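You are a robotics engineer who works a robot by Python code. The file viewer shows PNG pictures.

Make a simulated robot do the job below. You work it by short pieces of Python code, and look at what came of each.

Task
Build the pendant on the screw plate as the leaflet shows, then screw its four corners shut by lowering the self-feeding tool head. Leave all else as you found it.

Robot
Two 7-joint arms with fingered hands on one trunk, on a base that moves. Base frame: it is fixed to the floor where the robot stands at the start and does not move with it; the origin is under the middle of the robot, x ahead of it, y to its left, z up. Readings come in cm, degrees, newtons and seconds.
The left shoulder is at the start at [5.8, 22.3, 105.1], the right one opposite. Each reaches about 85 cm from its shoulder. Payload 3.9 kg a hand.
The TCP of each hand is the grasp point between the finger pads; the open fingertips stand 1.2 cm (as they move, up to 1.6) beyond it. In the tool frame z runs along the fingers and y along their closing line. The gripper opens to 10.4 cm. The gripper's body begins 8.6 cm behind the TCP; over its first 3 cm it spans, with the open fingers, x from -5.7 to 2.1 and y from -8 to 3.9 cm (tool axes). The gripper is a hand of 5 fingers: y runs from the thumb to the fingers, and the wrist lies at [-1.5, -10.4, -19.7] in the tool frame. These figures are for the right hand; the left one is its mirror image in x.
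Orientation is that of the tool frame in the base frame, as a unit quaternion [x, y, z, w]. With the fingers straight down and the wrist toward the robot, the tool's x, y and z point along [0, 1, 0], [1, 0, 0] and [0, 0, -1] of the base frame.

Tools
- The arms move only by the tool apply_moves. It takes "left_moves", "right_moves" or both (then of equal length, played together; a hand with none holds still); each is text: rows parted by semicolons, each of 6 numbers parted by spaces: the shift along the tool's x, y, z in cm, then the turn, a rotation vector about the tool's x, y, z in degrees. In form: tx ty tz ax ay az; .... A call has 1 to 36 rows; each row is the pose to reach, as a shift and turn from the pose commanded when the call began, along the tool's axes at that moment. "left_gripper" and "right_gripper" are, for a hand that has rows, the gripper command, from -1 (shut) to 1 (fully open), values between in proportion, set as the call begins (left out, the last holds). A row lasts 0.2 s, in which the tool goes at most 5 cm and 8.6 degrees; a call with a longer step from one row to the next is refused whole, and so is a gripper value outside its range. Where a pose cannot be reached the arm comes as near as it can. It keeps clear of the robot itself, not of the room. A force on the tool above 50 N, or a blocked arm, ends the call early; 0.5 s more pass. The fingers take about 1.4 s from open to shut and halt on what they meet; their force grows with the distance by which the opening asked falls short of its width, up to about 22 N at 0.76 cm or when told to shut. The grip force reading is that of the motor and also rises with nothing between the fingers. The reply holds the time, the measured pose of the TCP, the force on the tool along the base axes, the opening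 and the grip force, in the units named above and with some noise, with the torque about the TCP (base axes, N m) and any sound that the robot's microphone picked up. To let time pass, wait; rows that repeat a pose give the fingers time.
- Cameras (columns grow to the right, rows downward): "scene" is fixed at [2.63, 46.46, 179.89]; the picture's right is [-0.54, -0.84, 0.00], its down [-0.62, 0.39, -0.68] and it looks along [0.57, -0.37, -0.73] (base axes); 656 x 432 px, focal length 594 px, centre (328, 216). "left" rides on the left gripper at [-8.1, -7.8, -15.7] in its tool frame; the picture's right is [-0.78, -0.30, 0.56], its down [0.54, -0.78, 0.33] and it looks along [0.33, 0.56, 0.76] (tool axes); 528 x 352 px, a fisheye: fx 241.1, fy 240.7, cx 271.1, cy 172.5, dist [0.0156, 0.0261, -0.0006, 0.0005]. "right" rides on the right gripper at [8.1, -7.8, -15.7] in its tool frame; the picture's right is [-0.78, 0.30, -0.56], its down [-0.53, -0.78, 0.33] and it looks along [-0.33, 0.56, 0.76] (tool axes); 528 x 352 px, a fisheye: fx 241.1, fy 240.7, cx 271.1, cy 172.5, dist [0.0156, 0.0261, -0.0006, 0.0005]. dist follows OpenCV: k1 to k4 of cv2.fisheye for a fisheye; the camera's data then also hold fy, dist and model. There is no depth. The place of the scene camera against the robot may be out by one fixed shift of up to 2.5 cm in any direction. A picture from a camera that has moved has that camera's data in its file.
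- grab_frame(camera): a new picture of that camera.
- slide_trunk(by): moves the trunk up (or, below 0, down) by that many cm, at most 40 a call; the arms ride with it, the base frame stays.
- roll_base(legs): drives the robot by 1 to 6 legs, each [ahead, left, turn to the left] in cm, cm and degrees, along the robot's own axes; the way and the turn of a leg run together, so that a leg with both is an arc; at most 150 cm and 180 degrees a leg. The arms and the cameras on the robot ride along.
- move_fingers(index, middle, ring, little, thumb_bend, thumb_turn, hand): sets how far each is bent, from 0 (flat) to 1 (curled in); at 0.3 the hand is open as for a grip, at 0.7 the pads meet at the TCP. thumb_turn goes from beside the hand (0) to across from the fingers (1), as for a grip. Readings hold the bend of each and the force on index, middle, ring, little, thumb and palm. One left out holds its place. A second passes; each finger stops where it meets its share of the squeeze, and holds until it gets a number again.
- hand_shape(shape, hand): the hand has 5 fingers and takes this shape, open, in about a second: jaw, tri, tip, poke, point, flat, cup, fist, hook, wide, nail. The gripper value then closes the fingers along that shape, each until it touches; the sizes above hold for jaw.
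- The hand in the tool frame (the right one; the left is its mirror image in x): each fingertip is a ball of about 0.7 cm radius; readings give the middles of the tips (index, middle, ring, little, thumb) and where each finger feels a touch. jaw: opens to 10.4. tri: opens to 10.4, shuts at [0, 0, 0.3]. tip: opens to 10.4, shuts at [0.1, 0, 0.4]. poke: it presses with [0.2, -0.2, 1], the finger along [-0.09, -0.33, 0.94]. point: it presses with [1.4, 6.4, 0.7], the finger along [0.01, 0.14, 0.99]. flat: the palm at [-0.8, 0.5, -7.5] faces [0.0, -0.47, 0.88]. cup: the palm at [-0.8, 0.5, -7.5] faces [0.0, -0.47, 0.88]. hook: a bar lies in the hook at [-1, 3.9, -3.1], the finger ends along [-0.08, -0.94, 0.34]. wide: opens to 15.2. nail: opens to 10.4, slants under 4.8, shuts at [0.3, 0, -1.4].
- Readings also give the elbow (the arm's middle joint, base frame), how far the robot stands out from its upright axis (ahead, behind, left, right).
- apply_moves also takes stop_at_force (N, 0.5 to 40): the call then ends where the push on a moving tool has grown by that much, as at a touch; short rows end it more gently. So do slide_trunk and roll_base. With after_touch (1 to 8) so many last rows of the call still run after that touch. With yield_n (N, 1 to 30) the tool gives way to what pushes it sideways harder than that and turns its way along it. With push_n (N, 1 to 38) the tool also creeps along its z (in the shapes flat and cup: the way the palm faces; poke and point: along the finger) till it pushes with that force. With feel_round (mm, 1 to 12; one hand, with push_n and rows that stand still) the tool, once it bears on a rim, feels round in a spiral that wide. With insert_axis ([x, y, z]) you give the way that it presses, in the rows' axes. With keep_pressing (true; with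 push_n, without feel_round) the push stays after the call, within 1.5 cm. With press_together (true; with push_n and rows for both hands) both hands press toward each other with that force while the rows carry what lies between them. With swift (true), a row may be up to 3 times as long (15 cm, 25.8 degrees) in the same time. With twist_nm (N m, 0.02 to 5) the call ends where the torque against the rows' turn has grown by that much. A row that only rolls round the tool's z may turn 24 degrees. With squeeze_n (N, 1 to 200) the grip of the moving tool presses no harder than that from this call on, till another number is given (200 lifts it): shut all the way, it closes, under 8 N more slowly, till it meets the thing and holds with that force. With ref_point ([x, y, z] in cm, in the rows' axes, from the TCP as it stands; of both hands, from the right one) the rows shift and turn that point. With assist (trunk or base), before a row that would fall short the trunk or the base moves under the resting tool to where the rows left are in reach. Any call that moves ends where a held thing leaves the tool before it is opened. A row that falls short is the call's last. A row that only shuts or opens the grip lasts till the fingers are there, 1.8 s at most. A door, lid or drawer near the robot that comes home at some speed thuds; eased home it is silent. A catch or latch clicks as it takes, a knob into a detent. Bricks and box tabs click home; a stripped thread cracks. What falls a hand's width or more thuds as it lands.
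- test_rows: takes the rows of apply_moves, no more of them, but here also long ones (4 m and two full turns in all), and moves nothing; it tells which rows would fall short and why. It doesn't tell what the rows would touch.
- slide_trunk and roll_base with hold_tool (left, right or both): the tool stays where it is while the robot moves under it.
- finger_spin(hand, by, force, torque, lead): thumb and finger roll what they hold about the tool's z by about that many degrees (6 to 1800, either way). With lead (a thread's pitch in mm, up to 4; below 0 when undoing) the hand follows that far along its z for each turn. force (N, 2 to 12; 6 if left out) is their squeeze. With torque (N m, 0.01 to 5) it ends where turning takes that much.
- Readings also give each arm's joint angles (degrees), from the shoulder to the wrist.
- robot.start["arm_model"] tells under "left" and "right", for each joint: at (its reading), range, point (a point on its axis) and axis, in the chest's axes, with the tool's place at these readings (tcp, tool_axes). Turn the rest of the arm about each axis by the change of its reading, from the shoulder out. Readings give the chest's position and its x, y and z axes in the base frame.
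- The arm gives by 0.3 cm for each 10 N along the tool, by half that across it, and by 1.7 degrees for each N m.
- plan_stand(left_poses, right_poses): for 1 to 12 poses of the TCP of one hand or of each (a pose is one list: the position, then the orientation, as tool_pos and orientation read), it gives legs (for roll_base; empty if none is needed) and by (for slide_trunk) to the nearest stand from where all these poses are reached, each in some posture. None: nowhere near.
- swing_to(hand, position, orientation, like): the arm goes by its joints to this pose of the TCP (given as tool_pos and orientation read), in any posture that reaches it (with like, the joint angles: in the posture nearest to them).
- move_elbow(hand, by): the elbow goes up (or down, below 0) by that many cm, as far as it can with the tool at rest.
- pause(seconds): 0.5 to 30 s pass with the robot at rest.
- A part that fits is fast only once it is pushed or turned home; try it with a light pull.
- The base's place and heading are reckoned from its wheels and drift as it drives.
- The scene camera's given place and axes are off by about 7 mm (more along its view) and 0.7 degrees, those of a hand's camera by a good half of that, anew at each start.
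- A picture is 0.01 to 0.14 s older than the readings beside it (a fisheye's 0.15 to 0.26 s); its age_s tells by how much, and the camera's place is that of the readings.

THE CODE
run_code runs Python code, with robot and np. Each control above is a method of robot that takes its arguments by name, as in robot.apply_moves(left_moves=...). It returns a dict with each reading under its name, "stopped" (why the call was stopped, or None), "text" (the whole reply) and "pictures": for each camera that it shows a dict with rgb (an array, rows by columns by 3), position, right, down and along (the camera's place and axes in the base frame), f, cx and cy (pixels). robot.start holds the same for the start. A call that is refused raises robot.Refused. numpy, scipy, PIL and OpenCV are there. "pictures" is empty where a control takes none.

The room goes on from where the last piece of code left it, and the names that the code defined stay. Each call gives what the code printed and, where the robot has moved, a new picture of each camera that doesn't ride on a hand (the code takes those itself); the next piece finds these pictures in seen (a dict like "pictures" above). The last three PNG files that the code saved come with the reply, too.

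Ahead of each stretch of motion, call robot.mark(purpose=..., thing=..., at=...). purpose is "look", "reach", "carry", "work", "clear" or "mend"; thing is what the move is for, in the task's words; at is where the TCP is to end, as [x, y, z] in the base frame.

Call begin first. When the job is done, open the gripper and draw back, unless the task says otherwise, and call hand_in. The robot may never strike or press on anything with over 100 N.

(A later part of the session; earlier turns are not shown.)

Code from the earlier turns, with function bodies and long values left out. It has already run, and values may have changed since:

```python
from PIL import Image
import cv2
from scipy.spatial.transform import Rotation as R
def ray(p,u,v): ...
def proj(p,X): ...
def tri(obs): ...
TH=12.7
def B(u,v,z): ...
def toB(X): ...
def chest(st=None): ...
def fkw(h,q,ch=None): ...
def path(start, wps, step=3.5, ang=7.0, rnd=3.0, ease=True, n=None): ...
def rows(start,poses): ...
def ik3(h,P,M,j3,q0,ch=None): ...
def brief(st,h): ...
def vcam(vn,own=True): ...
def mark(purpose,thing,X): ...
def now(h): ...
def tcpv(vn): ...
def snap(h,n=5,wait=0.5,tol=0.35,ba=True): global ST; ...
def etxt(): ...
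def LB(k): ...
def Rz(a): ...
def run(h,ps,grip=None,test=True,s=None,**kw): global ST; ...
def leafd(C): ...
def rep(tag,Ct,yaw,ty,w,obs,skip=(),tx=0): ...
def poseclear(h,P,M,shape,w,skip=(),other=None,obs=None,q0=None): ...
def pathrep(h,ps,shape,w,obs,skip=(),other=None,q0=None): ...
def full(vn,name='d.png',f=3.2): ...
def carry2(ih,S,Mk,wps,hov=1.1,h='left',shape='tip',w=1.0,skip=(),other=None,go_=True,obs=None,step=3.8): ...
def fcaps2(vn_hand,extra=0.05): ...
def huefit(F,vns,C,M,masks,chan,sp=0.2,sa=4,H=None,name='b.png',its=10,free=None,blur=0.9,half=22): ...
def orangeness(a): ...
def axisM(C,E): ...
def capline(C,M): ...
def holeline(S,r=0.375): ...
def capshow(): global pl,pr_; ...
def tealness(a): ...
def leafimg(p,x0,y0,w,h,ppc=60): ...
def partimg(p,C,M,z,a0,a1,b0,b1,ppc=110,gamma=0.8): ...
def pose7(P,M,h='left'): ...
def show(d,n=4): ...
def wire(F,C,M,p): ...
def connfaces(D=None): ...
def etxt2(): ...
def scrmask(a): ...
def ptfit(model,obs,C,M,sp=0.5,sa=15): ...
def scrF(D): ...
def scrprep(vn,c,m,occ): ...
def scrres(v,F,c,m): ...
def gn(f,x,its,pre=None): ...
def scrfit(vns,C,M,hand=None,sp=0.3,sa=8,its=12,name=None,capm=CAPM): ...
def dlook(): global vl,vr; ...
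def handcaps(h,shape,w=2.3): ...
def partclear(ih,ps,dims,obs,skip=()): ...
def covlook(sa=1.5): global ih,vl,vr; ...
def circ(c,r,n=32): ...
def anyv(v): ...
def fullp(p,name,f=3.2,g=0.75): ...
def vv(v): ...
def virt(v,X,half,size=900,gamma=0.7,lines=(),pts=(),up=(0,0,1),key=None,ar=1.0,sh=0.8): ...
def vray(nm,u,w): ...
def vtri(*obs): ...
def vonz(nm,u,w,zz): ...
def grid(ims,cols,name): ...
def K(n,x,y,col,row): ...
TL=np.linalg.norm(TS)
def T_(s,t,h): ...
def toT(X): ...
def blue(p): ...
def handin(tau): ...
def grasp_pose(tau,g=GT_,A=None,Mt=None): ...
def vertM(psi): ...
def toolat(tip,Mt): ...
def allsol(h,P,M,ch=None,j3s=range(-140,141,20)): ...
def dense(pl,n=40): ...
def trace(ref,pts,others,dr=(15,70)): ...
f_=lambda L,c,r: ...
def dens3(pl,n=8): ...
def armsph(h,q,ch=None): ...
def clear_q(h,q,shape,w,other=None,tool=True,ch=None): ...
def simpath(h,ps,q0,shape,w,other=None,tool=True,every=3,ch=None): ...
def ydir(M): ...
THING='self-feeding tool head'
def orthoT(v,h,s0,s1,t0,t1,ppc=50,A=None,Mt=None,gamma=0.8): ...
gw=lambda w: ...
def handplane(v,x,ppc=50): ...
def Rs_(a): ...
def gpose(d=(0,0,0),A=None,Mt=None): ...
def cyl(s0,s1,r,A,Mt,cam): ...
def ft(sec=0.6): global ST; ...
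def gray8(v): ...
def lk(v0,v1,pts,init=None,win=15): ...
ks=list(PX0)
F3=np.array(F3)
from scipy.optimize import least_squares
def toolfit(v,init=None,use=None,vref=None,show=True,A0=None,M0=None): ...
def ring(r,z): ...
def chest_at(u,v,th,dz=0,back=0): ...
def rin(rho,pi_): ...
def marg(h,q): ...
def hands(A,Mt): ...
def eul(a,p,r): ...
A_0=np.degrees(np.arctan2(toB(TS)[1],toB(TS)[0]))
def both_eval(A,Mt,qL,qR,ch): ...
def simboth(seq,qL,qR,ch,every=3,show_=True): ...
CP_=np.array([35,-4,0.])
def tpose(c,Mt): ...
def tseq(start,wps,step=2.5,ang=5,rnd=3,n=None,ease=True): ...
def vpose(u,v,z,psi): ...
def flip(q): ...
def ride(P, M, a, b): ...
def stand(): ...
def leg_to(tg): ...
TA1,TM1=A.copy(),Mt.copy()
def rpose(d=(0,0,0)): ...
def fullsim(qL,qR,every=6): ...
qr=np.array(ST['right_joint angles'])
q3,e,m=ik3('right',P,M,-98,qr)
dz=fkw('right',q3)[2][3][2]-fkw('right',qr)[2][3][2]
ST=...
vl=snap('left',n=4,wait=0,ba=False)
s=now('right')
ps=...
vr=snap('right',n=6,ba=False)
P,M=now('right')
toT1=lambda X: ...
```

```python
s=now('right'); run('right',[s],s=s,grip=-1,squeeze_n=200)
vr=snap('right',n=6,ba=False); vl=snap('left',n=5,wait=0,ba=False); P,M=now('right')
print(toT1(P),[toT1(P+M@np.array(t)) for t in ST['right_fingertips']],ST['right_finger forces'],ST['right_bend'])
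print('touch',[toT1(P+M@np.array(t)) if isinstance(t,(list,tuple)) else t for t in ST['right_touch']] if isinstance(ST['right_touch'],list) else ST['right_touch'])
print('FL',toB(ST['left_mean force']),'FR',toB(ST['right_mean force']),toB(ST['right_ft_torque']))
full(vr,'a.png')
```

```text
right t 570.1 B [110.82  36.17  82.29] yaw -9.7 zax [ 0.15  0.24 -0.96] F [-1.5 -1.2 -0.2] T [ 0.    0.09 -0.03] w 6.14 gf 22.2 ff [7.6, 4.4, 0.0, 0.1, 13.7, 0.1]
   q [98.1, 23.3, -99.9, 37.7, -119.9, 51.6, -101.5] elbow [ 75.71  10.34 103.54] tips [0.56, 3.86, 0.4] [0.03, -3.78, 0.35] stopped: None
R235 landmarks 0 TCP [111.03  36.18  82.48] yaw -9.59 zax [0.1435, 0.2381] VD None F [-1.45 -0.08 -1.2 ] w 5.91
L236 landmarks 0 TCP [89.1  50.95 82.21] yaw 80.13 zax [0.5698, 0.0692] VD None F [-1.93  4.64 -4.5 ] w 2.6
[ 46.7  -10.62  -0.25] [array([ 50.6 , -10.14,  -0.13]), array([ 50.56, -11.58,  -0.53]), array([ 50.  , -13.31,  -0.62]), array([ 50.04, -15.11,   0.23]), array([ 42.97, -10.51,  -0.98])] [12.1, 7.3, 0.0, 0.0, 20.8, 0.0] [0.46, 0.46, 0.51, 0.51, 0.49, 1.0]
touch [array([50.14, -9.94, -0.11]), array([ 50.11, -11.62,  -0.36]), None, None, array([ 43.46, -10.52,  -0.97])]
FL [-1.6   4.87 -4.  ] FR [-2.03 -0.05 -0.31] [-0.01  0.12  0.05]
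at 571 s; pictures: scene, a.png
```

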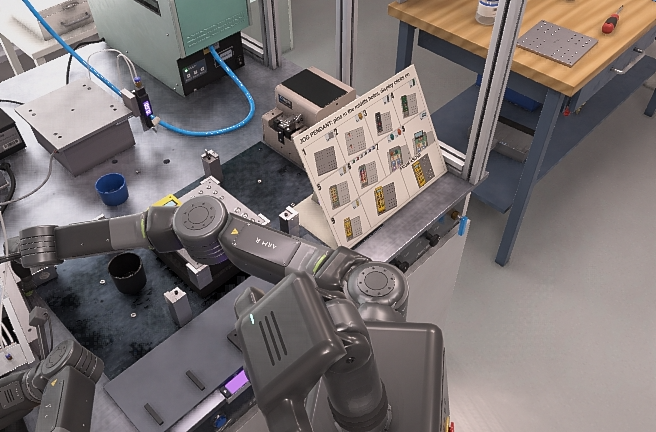

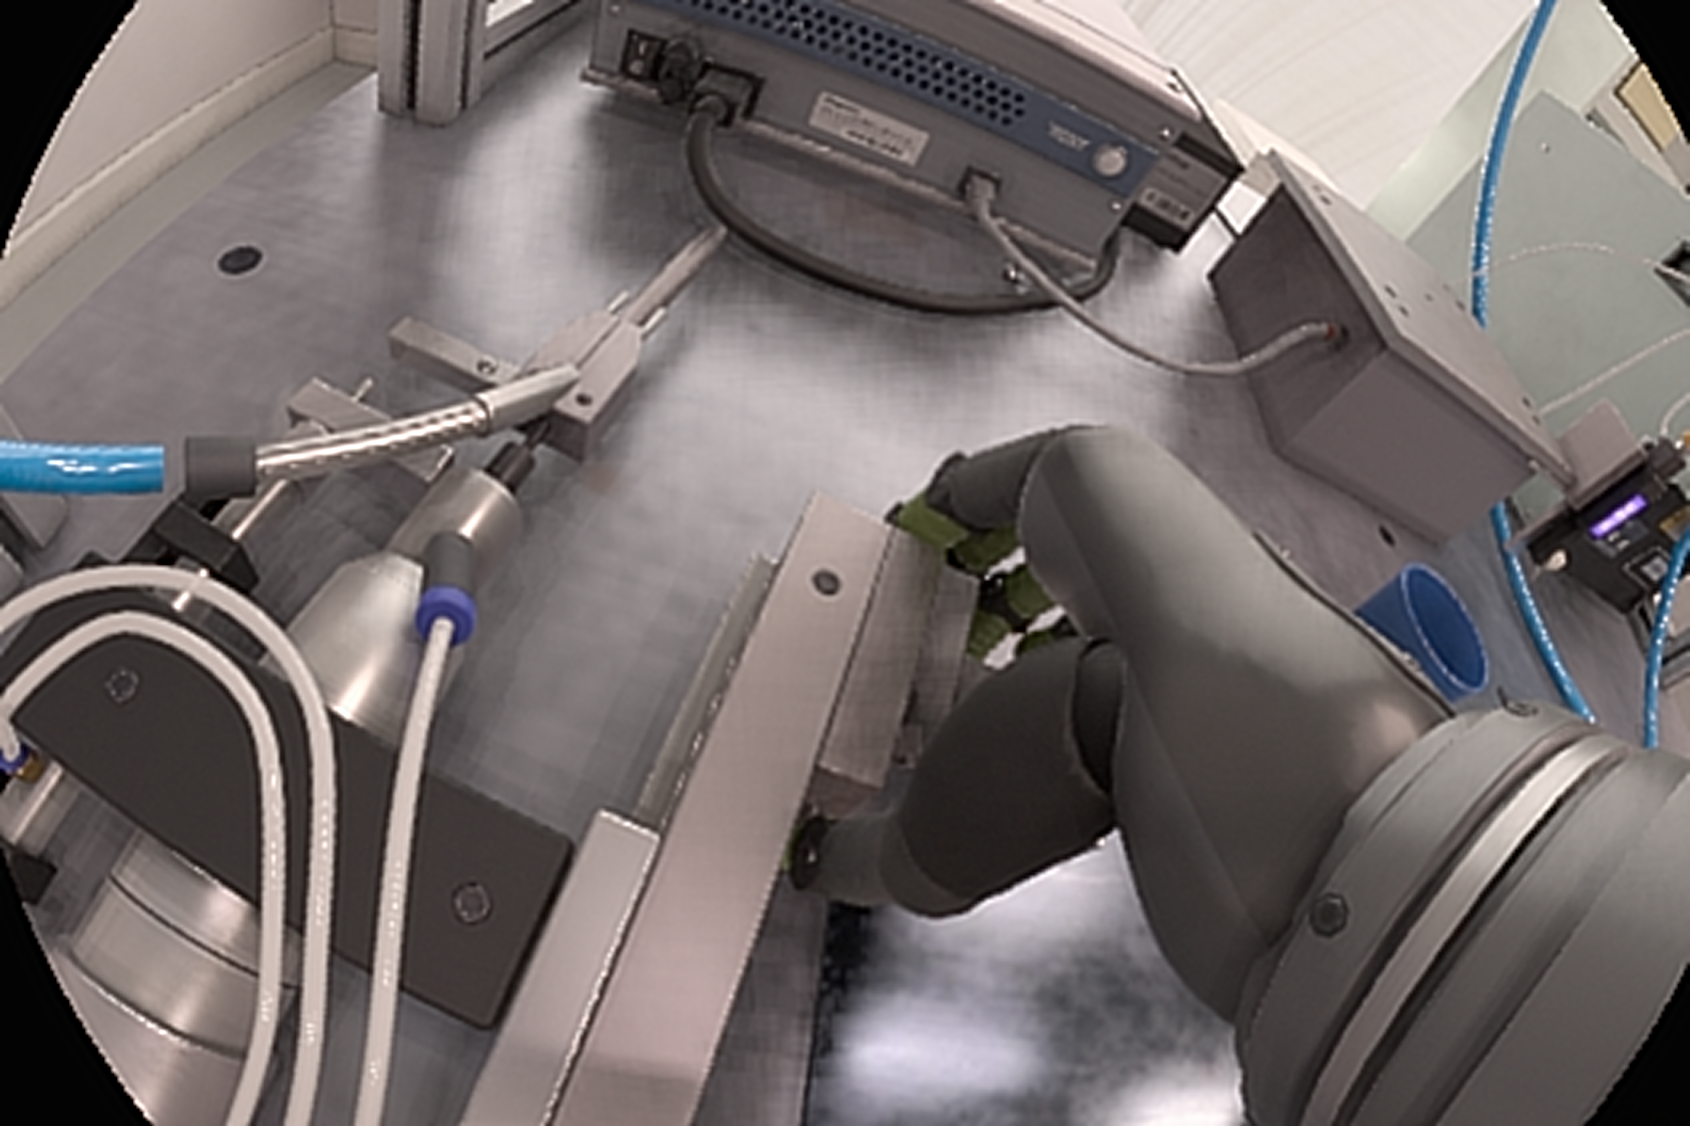

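```python
VGR=vr; VGL=vl
PXR={'hole2':{'R232':(677,680),'R234':(824,584)},'scrR':{'R232':(418,908),'R234':(468,906)},'scrL':{'R232':(181,762),'R234':(119,687)},'nh':{'R232':(509,524),'R234':(580,401)},
     'blue2':{'R232':(403,708),'R234':(443,615)},'plend':{'R232':(510,848),'R234':(599,814)},'plend2':{'R232':(546,868),'R234':(657,838)},'barend':{'R232':(682,606),'R234':(818,492)},'arm':{'R232':(372,454),'R234':(404,320)},'cpl':{'R232':(238,601),'R234':(217,468)},'tip':{'R232':(636,347),'R234':(721,229)}}
TFR={}
for k_,o in PXR.items():
    X,res=tri([(vcam(v),(x+.5)/3.2-.5,(y+.5)/3.2-.5) for v,(x,y) in o.items()]); TFR[k_]=toT1(X); print(k_,TFR[k_],res)
ksR=[k_ for k_ in PXR if k_!='tip']; pR=np.array([[(PXR[k_]['R234'][0]+.5)/3.2-.5,(PXR[k_]['R234'][1]+.5)/3.2-.5] for k_ in ksR]); pR0,_=lk('R234',VGR,pR)
pg=vcam(VGR); F3R=np.array([(pg['position']+ray(pg,*uv)*((TA1+TM1@TFR[k_]-pg['position'])@ray(pg,*uv))-TA1)@TM1 for k_,uv in zip(ksR,pR0)])
PGR,MGR=tcpv(VGR)
def toolfitR(v,show=True):
    p=vv(v); P,M=tcpv(v); Rr=M@MGR.T; A0=P+Rr@(TA1-PGR); M0=Rr@TM1
    p1,er=lk(VGR,v,pR0); c=np.array([46.8,-10.6,0.])
    def pose(x): Mt=M0@R.from_rotvec(x[3:]).as_matrix(); return A0+M0@c+M0@x[:3]-Mt@c,Mt
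    def f(x): A,Mt=pose(x); return (proj(p,A+F3R@Mt.T)-p1).ravel()
    r=least_squares(f,np.zeros(6),loss='cauchy',f_scale=0.4); A,Mt=pose(r.x)
    if show: print('resR',np.round(np.linalg.norm(r.fun.reshape(-1,2),axis=1),1),'shift',np.round(r.x[:3],2),'rot',np.round(np.degrees(r.x[3:]),2))
    return A,Mt
PL,ML=tcpv(VGL); GL_=(PL-TA1)@TM1; LIN=TM1.T@ML; GR_=(PGR-TA1)@TM1; RIN=TM1.T@MGR
CMD=[TA1.copy(),TM1.copy()]; HOFF={'left':np.zeros(3),'right':np.zeros(3)}; HCUR={'left':np.zeros(3),'right':np.zeros(3)}
def hcmd(A,Mt,off): return (A+Mt@(GL_+off['left']),Mt@LIN),(A+Mt@(GR_+off['right']),Mt@RIN)
def run2(seq,test=True,**kw):
    global ST
    sl,sr=hcmd(*CMD,HCUR); n=len(seq); hs=[hcmd(A,Mt,{h:HCUR[h]+(HOFF[h]-HCUR[h])*(i+1)/n for h in HCUR}) for i,(A,Mt) in enumerate(seq)]
    rl=rows(sl,[a for a,b in hs]); rr=rows(sr,[b for a,b in hs])
    if test:
        t=robot.test_rows(left_moves=rl,right_moves=rr)['text']
        if not t.startswith('every'): print(t); raise RuntimeError('out of reach')
    ST=robot.apply_moves(left_moves=rl,right_moves=rr,**kw)
    if ST['stopped'] is None:
        CMD[:]=[seq[-1][0].copy(),seq[-1][1].copy()]
        for h in HCUR: HCUR[h]=HOFF[h].copy()
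    else: print('STOPPED',ST['stopped'])
    for h in ('left','right'): print(h,'q',np.round(ST[h+'_joint angles']).astype(int),'F',toB(ST[h+'_contact_force']),'ff',ST[h+'_finger forces'])
    etxt(); return ST
def look2(wait=0.5,n=4):
    global vl,vr,FLm,FRm
    vl=snap('left',n=n,wait=wait,ba=False); vr=snap('right',n=n,wait=0,ba=False)
    Al,Ml_=toolfit(vl); Ar,Mr_=toolfitR(vr); FLm=np.array(ST.get('left_mean force',ST['left_contact_force'])); FRm=np.array(ST.get('right_mean force',ST['right_contact_force']))
    Pl,Pr=tcpv(vl)[0],tcpv(vr)[0]; Tl,Tr=np.array(ST['left_ft_torque']),np.array(ST['right_ft_torque']); Ft=FLm+FRm; Tt=100*(Tl+Tr)+np.cross(Pl-Ar,FLm)+np.cross(Pr-Ar,FRm)
    print('FL(sth)',np.round(FLm@Mr_,1),'FR',np.round(FRm@Mr_,1),'TL',np.round(Tl@Mr_,2),'TR',np.round(Tr@Mr_,2),'total',toB(Ft),'line of weight',np.round((np.cross(Ft,Tt)/(Ft@Ft))@Mr_,1))
    print('ff',ST['left_finger forces'],ST['right_finger forces'],'w',ST['left_grip_width'],ST['right_grip_width'])
    sl,sr=hcmd(*CMD,HCUR); print('meas-cmd L',toB(Pl-sl[0]),'R',toB(Pr-sr[0]),'tipL',toB(Al+Ml_[:,0]*TL),'tipR',toB(Ar+Mr_[:,0]*TL),'cmd',toB(CMD[0]+CMD[1][:,0]*TL))
    return Ar,Mr_
mark('carry',THING,PL+[0,0,2])
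run2([(TA1+[0,0,z],TM1) for z in (0.2,0.5,0.9,1.4,1.8,2.0)])
A,Mt=look2()
```

```text
hole2 [47.66 -8.45  2.42] [array([-0. , -0.1]), array([0.1, 0.1])]
scrR [38.22 -4.76  2.52] [array([-0., -0.]), array([0., 0.])]
scrL [38.25  3.42  2.22] [array([ 0.1, -0.1]), array([-0.2,  0.1])]
nh [51.15 -0.43  0.49] [array([-0.2, -0.1]), array([0.2, 0.1])]
blue2 [43.03 -1.52  2.14] [array([-0.1, -0. ]), array([0.1, 0. ])]
plend [40.98 -6.11  1.53] [array([-0.1, -0.2]), array([0.1, 0.3])]
plend2 [40.84 -7.31  2.18] [array([-0.2, -0.5]), array([0.2, 0.7])]
barend [50.19 -7.52  2.35] [array([-0.3, -0.4]), array([0.4, 0.5])]
arm [51.21  5.94  0.31] [array([-0., -0.]), array([0., 0.])]
cpl [43.08  4.71  2.76] [array([ 0.1, -0. ]), array([-0.1,  0. ])]
tip [62.3   0.02  0.28] [array([-0.1, -0.1]), array([0.1, 0.1])]
left q [ 96  -3 -98  63  32 -78 132] F [  0.77   0.24 -21.4 ] ff [10.6, 6.5, 3.2, 1.4, 22.1, 0.0]
right q [ 101   25  -99   41 -119   54 -102] F [ -2.18   0.8  -11.9 ] ff [13.3, 7.4, 0.0, 0.0, 21.2, 0.1]
L237 landmarks 0 TCP [89.16 50.87 84.01] yaw 79.97 zax [0.5632, 0.0629] VD None F [  2.12  -1.5  -22.5 ] w 2.52
R238 landmarks 0 TCP [111.24  36.1   84.39] yaw -9.47 zax [0.1332, 0.2376] VD None F [ -1.74   0.91 -12.5 ] w 5.67
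res [0.2 2.4 0.2 0.5 0.5 0.1 1.1 0.5 0.3 0.2 0.  0.4] shift [-0.08 -0.09 -0.5 ] rot [-5.68  2.16  0.56]
resR [ 4.4  2.8  7.8  0.3  3.4  0.3  0.2  2.4  4.5 10.8] shift [-0.13  0.09 -0.9 ] rot [-1.12  4.43 -0.88]
FL(sth) [  3.1   0.4 -22. ] FR [ -0.6   0.4 -12.2] TL [-0.21 -0.08 -0.12] TR [-0.05  0.39  0.14] total [ -0.46   0.14 -34.33] line of weight [31.7 -3.2  2.2]
ff [10.7, 6.6, 3.4, 1.5, 22.2, 0.0] [12.9, 7.2, 0.1, 0.0, 21.2, 0.0] w 2.52 5.67
meas-cmd L [ 0.06 -0.08 -0.21] R [ 0.21 -0.08 -0.09] tipL [128.54  44.07  82.65] tipR [128.58  43.77  82.16] cmd [128.45  43.97  84.77]
at 573 s; pictures: scene
```

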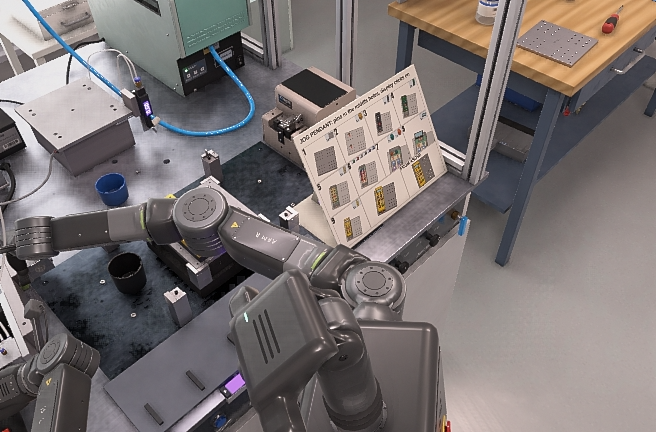

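```python
print(ST['left_touch'],ST['right_touch'],ST['left_fingertips'],ST['right_fingertips'])
def toolfitR(v,show=True,x0=None):
    p=vv(v); P,M=tcpv(v); Rr=M@MGR.T; A0=P+Rr@(TA1-PGR); M0=Rr@TM1; c=np.array([46.8,-10.6,0.])
    def pose(x): Mt=M0@R.from_rotvec(x[3:]).as_matrix(); return A0+M0@c+M0@x[:3]-Mt@c,Mt
    x=XR.copy() if x0 is None else x0
    for it in range(3):
        A,Mt=pose(x); p0_=np.array(pR0,np.float32).reshape(-1,1,2); p1=np.array(proj(p,A+F3R@Mt.T),np.float32).reshape(-1,1,2)
        p1=cv2.calcOpticalFlowPyrLK(gray8(VGR),gray8(v),p0_,p1,winSize=(13,13),maxLevel=1 if it==0 else 0,flags=cv2.OPTFLOW_USE_INITIAL_FLOW,criteria=(3,50,0.001))[0].reshape(-1,2)
        def f(x): A,Mt=pose(x); return (proj(p,A+F3R@Mt.T)-p1).ravel()
        r=least_squares(f,x,loss='cauchy',f_scale=0.5); x=r.x
    A,Mt=pose(x); XR[:]=x
    if show: print('resR',np.round(np.linalg.norm(r.fun.reshape(-1,2),axis=1),1),'shift',np.round(x[:3],2),'rot',np.round(np.degrees(x[3:]),2))
    return A,Mt
XR=np.r_[0,0,-0.3,np.radians([-5.7,2.2,0.5])]
Ar,Mr_=toolfitR(vr); Al,Ml_=toolfit(vl)
for nm,(A,Mt) in (('L',(Al,Ml_)),('R',(Ar,Mr_))): print(nm,[round(float((A+Mt@np.array(q)-TA1-TM1@np.array(q))[2]),2) for q in ((22.5,0,0),(46.8,-10.6,0),(40,6,-2.3),(50,-7.4,-2.4),(29,1,-2.2),(62.6,0,0))])
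full(vl,'a.png'); full(vr,'b.png')
```

```text
[[-0.51, 1.77, 0.28], [0.97, 1.71, 0.32], [2.65, 1.42, -0.28], [4.24, 1.57, -1.69], [0.21, -1.96, 0.25]] [[0.56, 3.39, 0.37], [-1.17, 3.47, 0.28], None, None, [-0.11, -3.28, 0.4]] [[-0.48, 2.3, 0.42], [1.08, 2.11, 0.44], [2.7, 1.7, 0.04], [4.49, 1.87, -1.25], [0.22, -2.29, 0.24]] [[0.38, 3.9, 0.4], [-1.26, 3.76, 0.38], [-2.79, 3.24, -0.01], [-4.32, 3.36, -1.28], [-0.01, -3.77, 0.31]]
resR [0.2 0.5 0.3 0.1 0.1 1.3 0.1 6.2 0.6 0.1] shift [ 0.01  0.03 -0.17] rot [-6.04  1.56  0.21]
res [0.2 2.4 0.2 0.5 0.5 0.1 1.1 0.5 0.3 0.2 0.  0.4] shift [-0.08 -0.09 -0.5 ] rot [-5.68  2.16  0.56]
L [1.41, 1.63, 0.1, 1.17, 1.06, -0.13]
R [1.5, 1.73, 0.21, 1.28, 1.16, 0.0]
at 573 s; pictures: a.png, b.png
```

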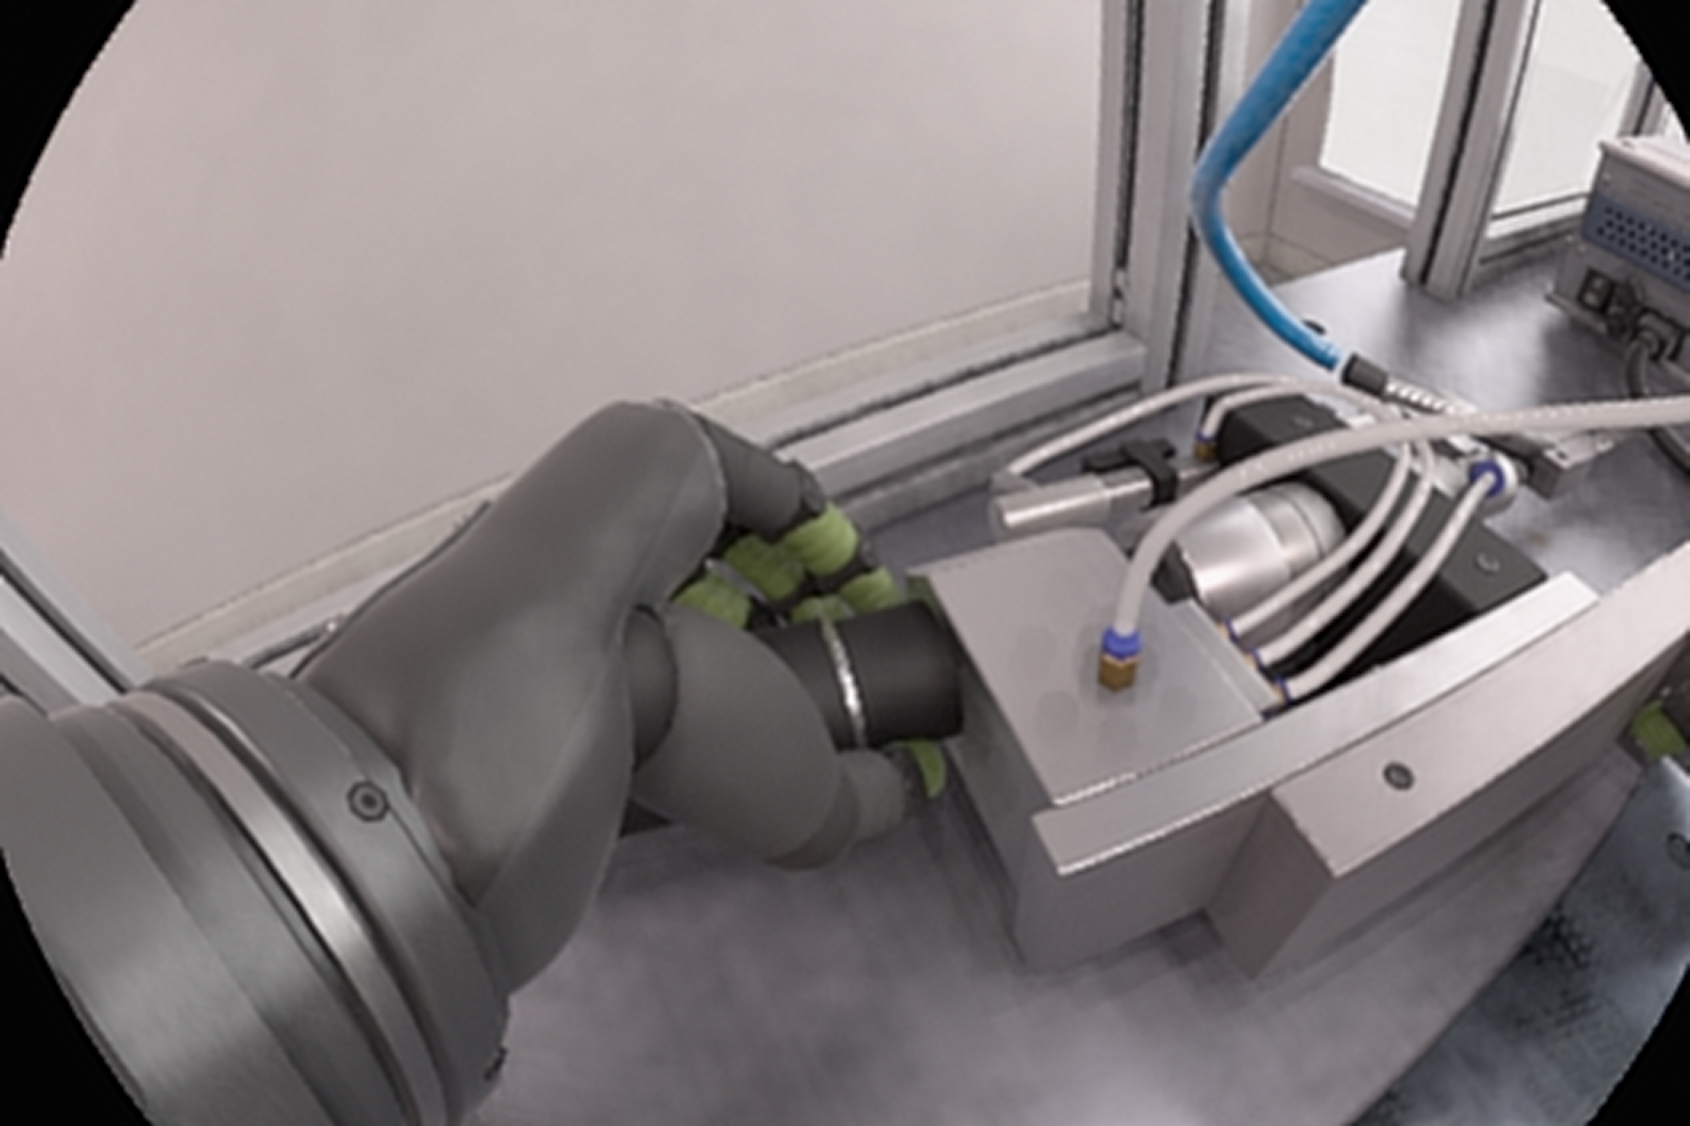

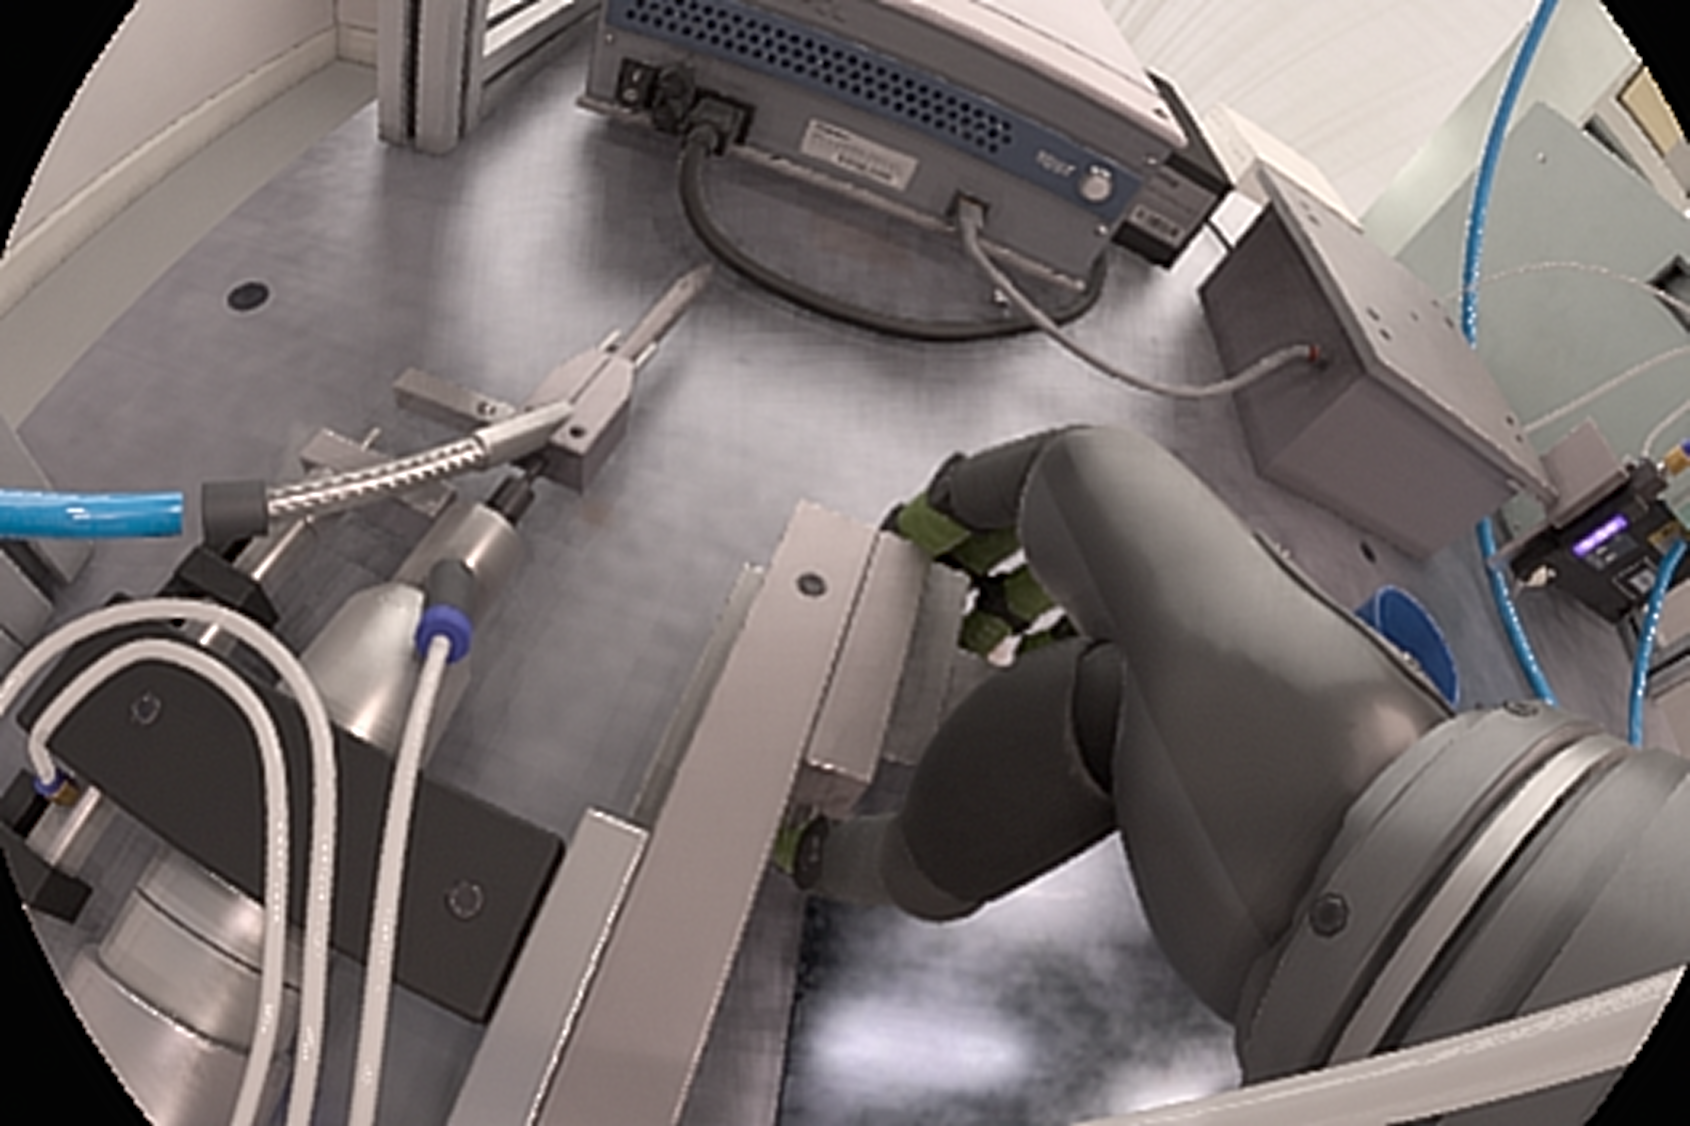

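```python
mark('carry',THING,tcpv(vr)[0])
ST=robot.move_fingers(ring=0.72,little=0.72,hand='right'); print(etxt2())
print(ST['right_bend'],ST['right_finger forces'],ST['right_touch'],ST['right_fingertips'],ST['right_grasp_force'])
A,Mt=look2(wait=0)
print([round(float((A+Mt@np.array(q)-TA1-TM1@np.array(q))[2]),2) for q in ((22.5,0,0),(46.8,-10.6,0),(40,6,-2.3),(50,-7.4,-2.4),(29,1,-2.2),(62.6,0,0))])
```

```text
[]
None
[0.48, 0.48, 0.65, 0.66, 0.5, 1.0] [9.5, 5.3, 3.7, 7.4, 23.8, 0.1] [[0.5, 3.18, 0.33], [-1.03, 3.07, 0.27], [-2.9, 0.94, -0.03], [-4.46, 0.98, -1.3], [0.05, -3.6, 0.36]] [[0.5, 3.61, 0.42], [-1.2, 3.63, 0.41], [-2.91, 1.39, -0.02], [-4.43, 1.4, -1.26], [0.0, -4.13, 0.36]] 24.9
L239 landmarks 0 TCP [89.17 50.92 84.09] yaw 79.91 zax [0.5632, 0.0604] VD None F [ -1.25   1.72 -22.6 ] w 2.53
R240 landmarks 0 TCP [111.22  36.08  84.44] yaw -8.92 zax [0.1342, 0.2397] VD None F [  1.56  -2.61 -12.6 ] w 6.19
res [0.2 8.7 0.2 0.3 0.4 0.1 0.8 0.5 0.3 0.2 0.2 0.7] shift [-0.1  -0.08 -0.5 ] rot [-6.15  2.46  0.06]
resR [0.2 0.5 0.2 0.  0.2 1.7 0.1 5.4 0.4 0. ] shift [-0.29  0.06 -0.24] rot [-6.46  2.19 -0.76]
FL(sth) [  1.6   3.4 -22.6] FR [ -0.1   1.1 -12.3] TL [-0.23 -0.08 -0.12] TR [0.01 0.26 0.49] total [  0.06   0.5  -35.19] line of weight [31.8 -3.2  1. ]
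ff [11.1, 7.0, 3.9, 2.6, 21.5, 0.0] [9.5, 5.3, 3.7, 7.4, 23.8, 0.1] w 2.53 6.19
meas-cmd L [ 0.08 -0.03 -0.12] R [ 0.19 -0.1  -0.05] tipL [128.46  43.73  82.56] tipR [128.32  43.86  82.58] cmd [128.45  43.97  84.77]
[1.57, 1.71, 0.14, 1.22, 1.19, -0.19]
at 574 s; pictures: scene
```

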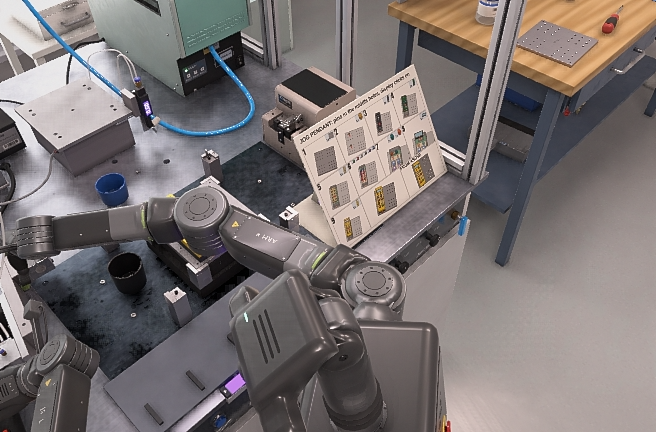

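```python
ACT=[A.copy(),Mt.copy()]
def cmd_for(At,Mtt):   # command frame that puts the real tool at (At,Mtt)
    Rr=Mtt@ACT[1].T; return At+Rr@(CMD[0]-ACT[0]),Rr@CMD[1]
def act_for(Ac,Mc):
    Rr=Mc@CMD[1].T; return Ac+Rr@(ACT[0]-CMD[0]),Rr@ACT[1]
c1=A+Mt@CP_
wa=tpose(c1+B(-1,-0.8,4.5),eul(A_0,2,4)); cw=cmd_for(*wa)
seq=tseq(tuple(CMD),[cw],step=1.2,ang=2.5); print(len(seq))
qa,qb,mm,me,wo=simboth(seq,np.array(ST['left_joint angles']),np.array(ST['right_joint angles']),chest(),every=3); print(mm,me)
mark('carry',THING,hcmd(*cw,HCUR)[0][0])
run2(seq); A,Mt=look2(); ACT=[A.copy(),Mt.copy()]
```

```text
6
0 tip [128  44  85] L [ 96  -3 -98  64  31 -78 133] 0.0 R [ 101   26 -100   43 -120   54 -100] 0.0 {'Tbench': 2.0, 'Tpsu': 2.5, 'TwallL': 5.2}
3 tip [128  43  89] L [ 100   -3 -100   69   28  -84  133] 0.0 R [ 103   33  -99   54 -123   52  -92] 0.0 {'Tpsu': 3.2, 'Tbench': 3.6, 'TwallL': 5.7}
5 tip [127  43  90] L [ 101   -4 -101   70   27  -85  133] 0.0 R [ 103   35  -98   57 -124   52  -89] 0.0 {'Tpsu': 3.4, 'Tbench': 4.2, 'TwallL': 5.9}
19.365448491797693 0.012342575598716581
STOPPED stopped in row 6 (left hand): the held thing left the tool; the commanded pose is now the measured one
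left q [ 96  -3 -92  69  21 -87 127] F [ 0.43  0.11 -0.6 ] ff [0.0, 0.1, 0.1, 0.1, 0.0, 0.0]
right q [ 102   35  -99   57 -124   51  -90] F [ -2.31  -2.97 -14.7 ] ff [9.4, 4.4, 2.6, 4.8, 23.0, 0.1]
['stopped in row 6 (left hand): the held thing left the tool; the commanded pose is now the measured one']
L241 landmarks 0 TCP [88.22 50.2  89.79] yaw 79.99 zax [0.5989, 0.1969] VD None F [-0.19 -0.37  0.5 ] w 0.02
R242 landmarks 0 TCP [109.99  35.11  87.08] yaw -9.71 zax [0.1797, 0.3859] VD None F [ -0.9   -3.08 -13.  ] w 6.17
res [ 43.7 144.2  41.   73.8  40.7  34.1 313.7   0.   72.1  40.9  44.7  54.6] shift [ 0.34  2.39 -1.4 ] rot [10.46 -0.29 -0.76]
resR [  7.2   4.2  13.3   0.7   2.2   1.3   1.7  10.4 117.2   0.3] shift [ 0.11  1.09 -0.08] rot [-19.97  -6.98   9.79]
FL(sth) [-0.1 -0.5 -0.2] FR [ -3.1  -0.3 -13.9] TL [-0.01 -0.02  0.02] TR [ 0.15 -0.07  0.23] total [ -1.29  -3.62 -14.04] line of weight [ 43.2 -12.5  -9.2]
ff [0.0, 0.0, 0.1, 0.1, 0.1, 0.0] [9.4, 4.5, 2.6, 5.0, 22.9, 0.1] w 0.02 6.17
meas-cmd L [-0.88 -0.75  5.58] R [-1.04 -1.07  2.59] tipL [128.31  44.85  90.  ] tipR [126.07  46.8   87.5 ] cmd [128.45  43.97  84.77]
at 578 s; pictures: scene
```

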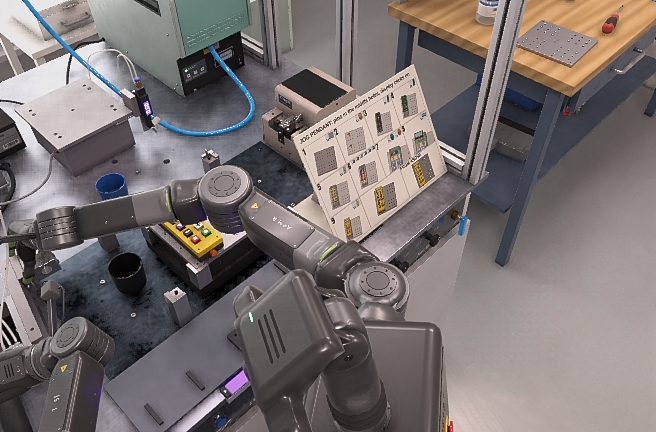

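```python
print(ST['text'][-900:])
full(vl,'a.png'); full(vr,'b.png')
```

```text
, 0.188, -0.11]
right_contact_force: [-0.2, -3.2, -13.0]
right_mean force: [-0.5, -3.25, -13.91]
right_ft_torque: [0.12, 0.01, 0.26]
right_grip_width: 6.17
right_grasp_force: 21.7
right_shape: fingers
right_bend: [0.49, 0.49, 0.66, 0.68, 0.5, 1.0]
right_finger forces: [9.4, 4.5, 2.6, 5.0, 22.9, 0.1]
right_fingertips: [[0.55, 3.38, 0.45], [-1.19, 3.4, 0.33], [-2.92, 1.29, -0.02], [-4.35, 1.22, -1.11], [-0.01, -4.2, 0.28]]
right_touch: [[0.48, 3.0, 0.25], [-1.09, 2.84, 0.33], [-2.8, 0.74, -0.02], [-4.27, 0.9, -1.32], [-0.03, -3.68, 0.28]]
right_joint angles: [102.3, 34.7, -98.9, 56.8, -124.4, 50.7, -90.4]
right_elbow: [74.25, 20.91, 105.69]
trunk travel left (down, up): [-17.3, 21.8]
robot x, y, heading: [22.23, 22.53, 47.6]
stands out: [82.8, 42.2, 27.8, 46.3]
chest position: [24.45, 23.78, 105.48]
chest axes: [[0.6638, 0.7275, -0.1735], [-0.7384, 0.6744, 0.0028], [0.119, 0.1262, 0.9848]]
at 578 s; pictures: a.png, b.png
```

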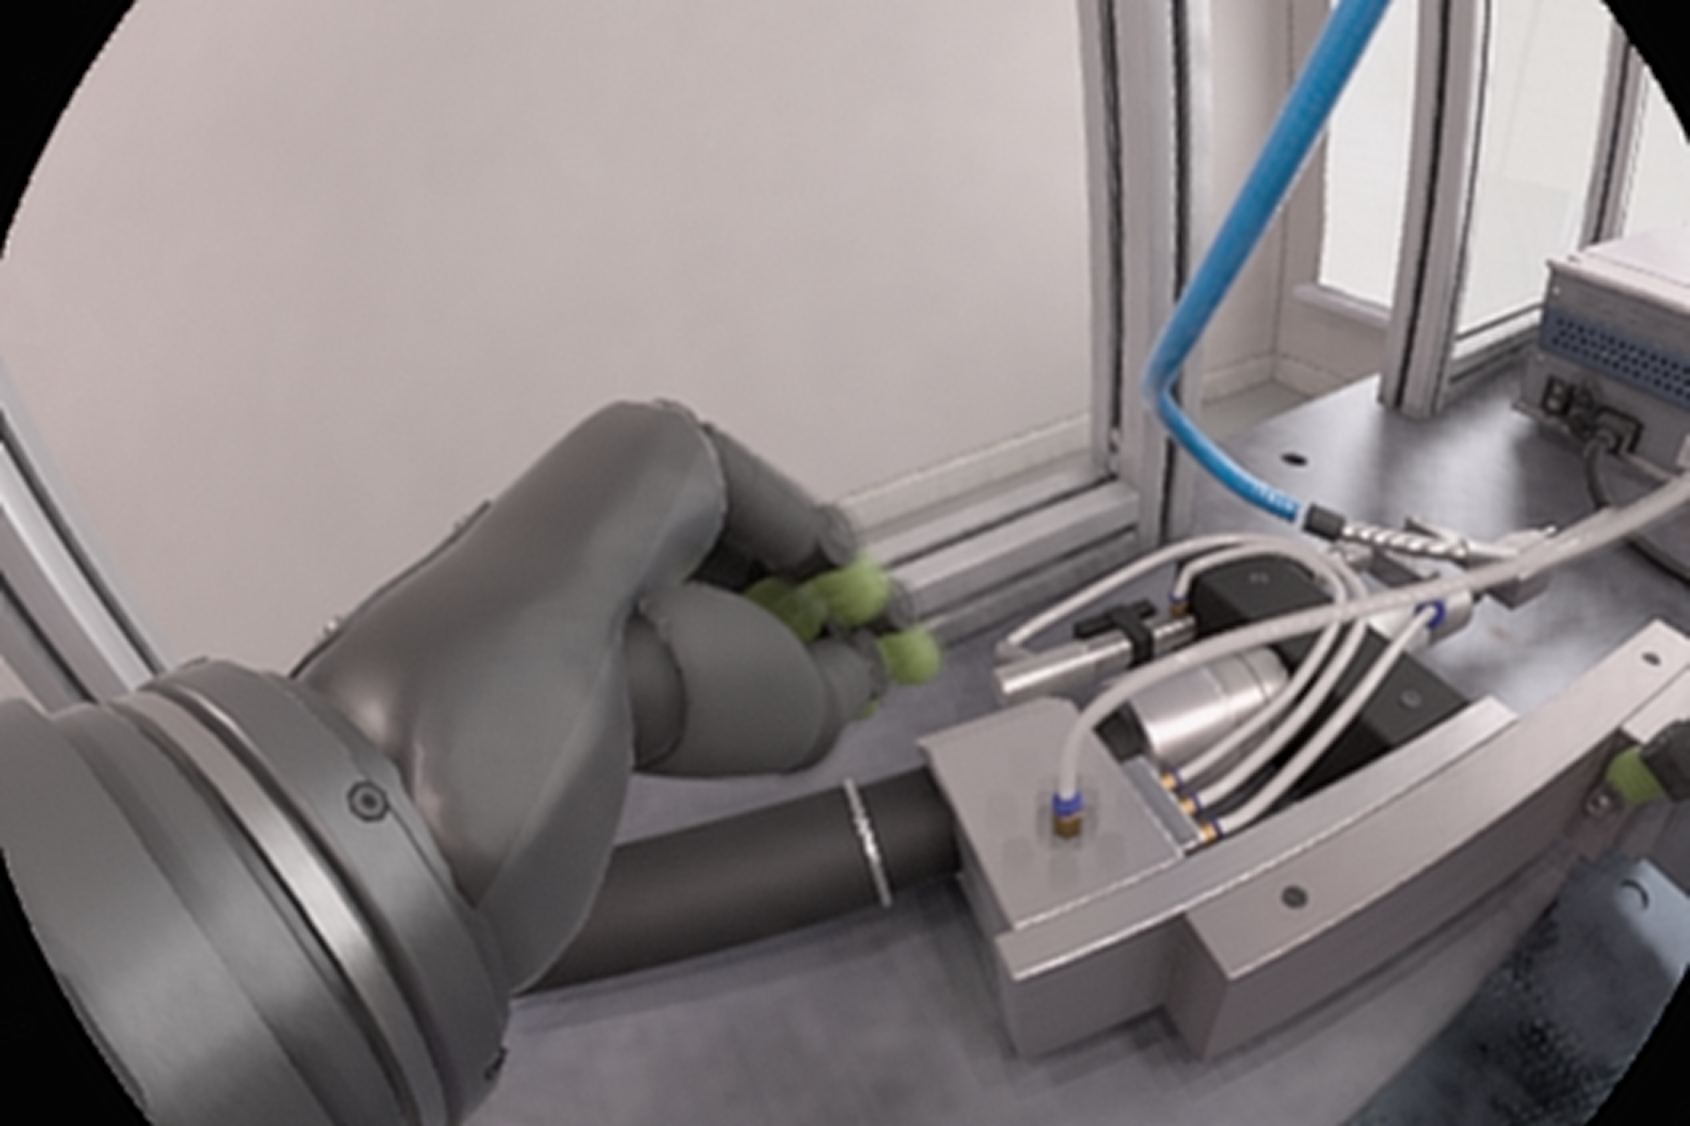

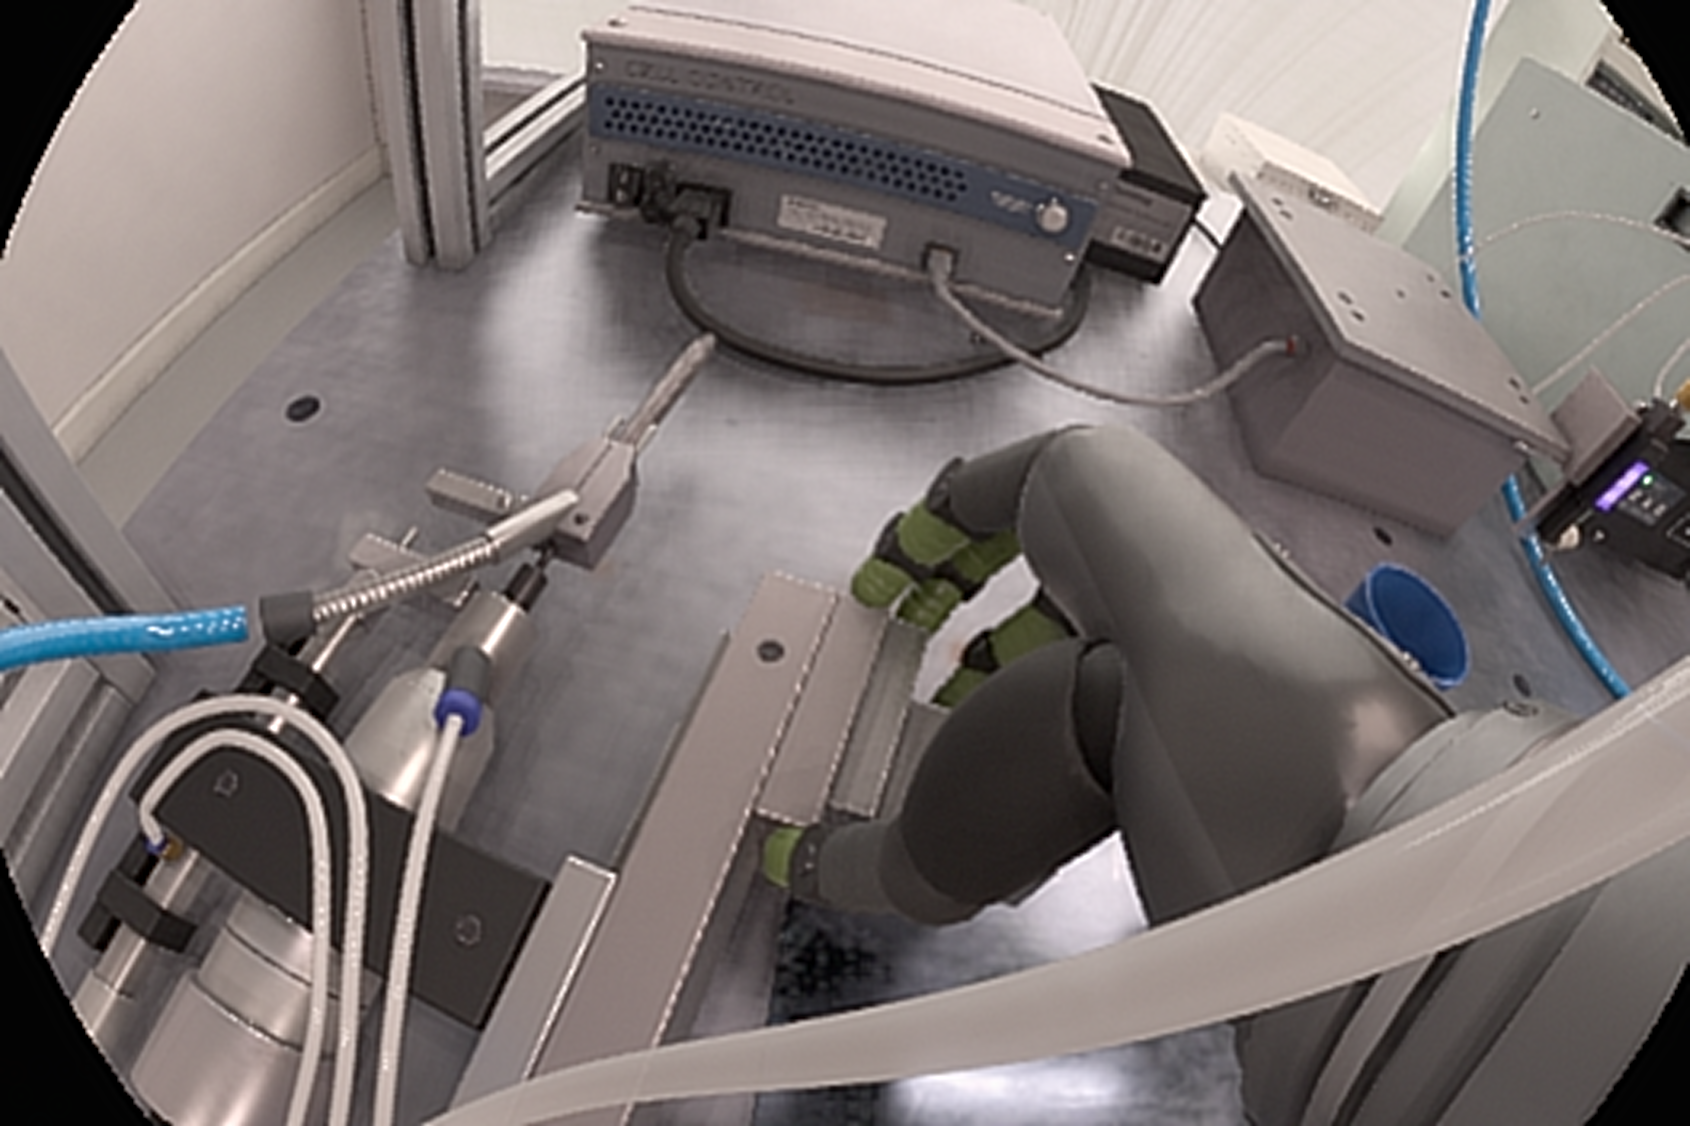

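```python
TFA={k_:F3[i] for i,k_ in enumerate(ks)}
for i,k_ in enumerate(ksR): TFA[k_+'R']=F3R[i]
TFA['hole2']=np.array([47.66,-8.45,2.45]); TFA['tipR']=np.array([62.6,0.1,0.05]); TFA['tip']=TFA['tipR']
def pnp(obs,A0,M0):
    c=np.array([35,-4,0.])
    def pose(x): Mt=M0@R.from_rotvec(x[3:]).as_matrix(); return A0+M0@c+x[:3]-Mt@c,Mt
    def f(x):
        A,Mt=pose(x); return np.concatenate([proj(vv(v),A+Mt@TFA[k_])-((np.array(px)+.5)/3.2-.5) for v,o in obs.items() for k_,px in o.items()])
    r=least_squares(f,np.zeros(6),loss='soft_l1',f_scale=0.7); print('res',np.round(np.linalg.norm(r.fun.reshape(-1,2),axis=1),1)); return pose(r.x)
def eulof(Mt):
    a,p,r=R.from_matrix(Rz(-TH)@Mt).as_euler('ZYX',degrees=True); return np.round([a,p,r],2)
oL={'hole':(1295,897),'hole2':(1651,658),'blue':(1068,803),'scrL':(1260,577),'scrR':(1410,697),'barc':(1229,976),'plc':(1014,977),'plc2':(998,937),'chamf':(918,743),'cyl':(1001,679),'cpl':(1323,521),'blue2':(1431,611)}
oR={'hole2R':(770,651),'scrRR':(468,929),'scrLR':(226,782),'nhR':(580,518),'blue2R':(459,709),'plendR':(569,858),'plend2R':(615,875),'barendR':(768,572),'armR':(440,468),'cplR':(286,617),'tipR':(713,337)}
for obs in ({vl:oL},{vr:oR},{vl:oL,vr:oR}):
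    A,Mt=pnp(obs,TA1,TM1); print(eulof(Mt),[np.round((A+Mt@np.array(q)-TA1-TM1@np.array(q))@TM1,2) for q in ((1,0,0),(22.5,0,0),(46.8,-10.6,0),(40,6,-2.3),(62.6,0,0))])
P,M=tcpv(vr); print([np.round((P+M@np.array(t)-A)@Mt,2) for t in ST['right_touch'][:5]])
```

```text
res [0.2 0.2 1.4 0.7 0.5 0.5 0.5 0.5 0.8 1.  1.  0.8]
[-10.37  -1.52  -5.47] [array([-0.9 , -0.41, -0.29]), array([-0.91, -0.65,  0.28]), array([-1.06, -0.86,  1.95]), array([-0.78, -1.09,  0.16]), array([-0.93, -1.09,  1.33])]
res [0.4 1.1 0.3 0.3 0.7 3.  0.3 0.8 1.2 1.  0.3]
[-10.53  -1.84  -6.  ] [array([-1.04, -0.48, -0.52]), array([-1.06, -0.77,  0.16]), array([-1.25, -1.05,  2.07]), array([-0.9 , -1.3 ,  0.09]), array([-1.08, -1.32,  1.44])]
res [0.5 1.  1.4 0.8 1.1 0.4 1.  1.1 1.4 1.6 1.4 0.9 1.1 1.5 1.  0.3 1.2 3.1 1.1 0.4 1.3 1.6 0.7]
[-10.48  -1.11  -6.02] [array([-1.05, -0.5 ,  0.09]), array([-1.06, -0.78,  0.5 ]), array([-1.22, -1.03,  2.1 ]), array([-0.93, -1.29,  0.2 ]), array([-1.07, -1.3 ,  1.26])]
[array([ 50.1 , -10.49,   2.54]), array([ 50.04, -11.81,   1.67]), array([ 48.01, -13.47,   0.89]), array([ 48.14, -15.39,   1.29]), array([ 43.49, -10.93,   1.56])]
at 578 s; pictures: none, as the robot has not moved
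```

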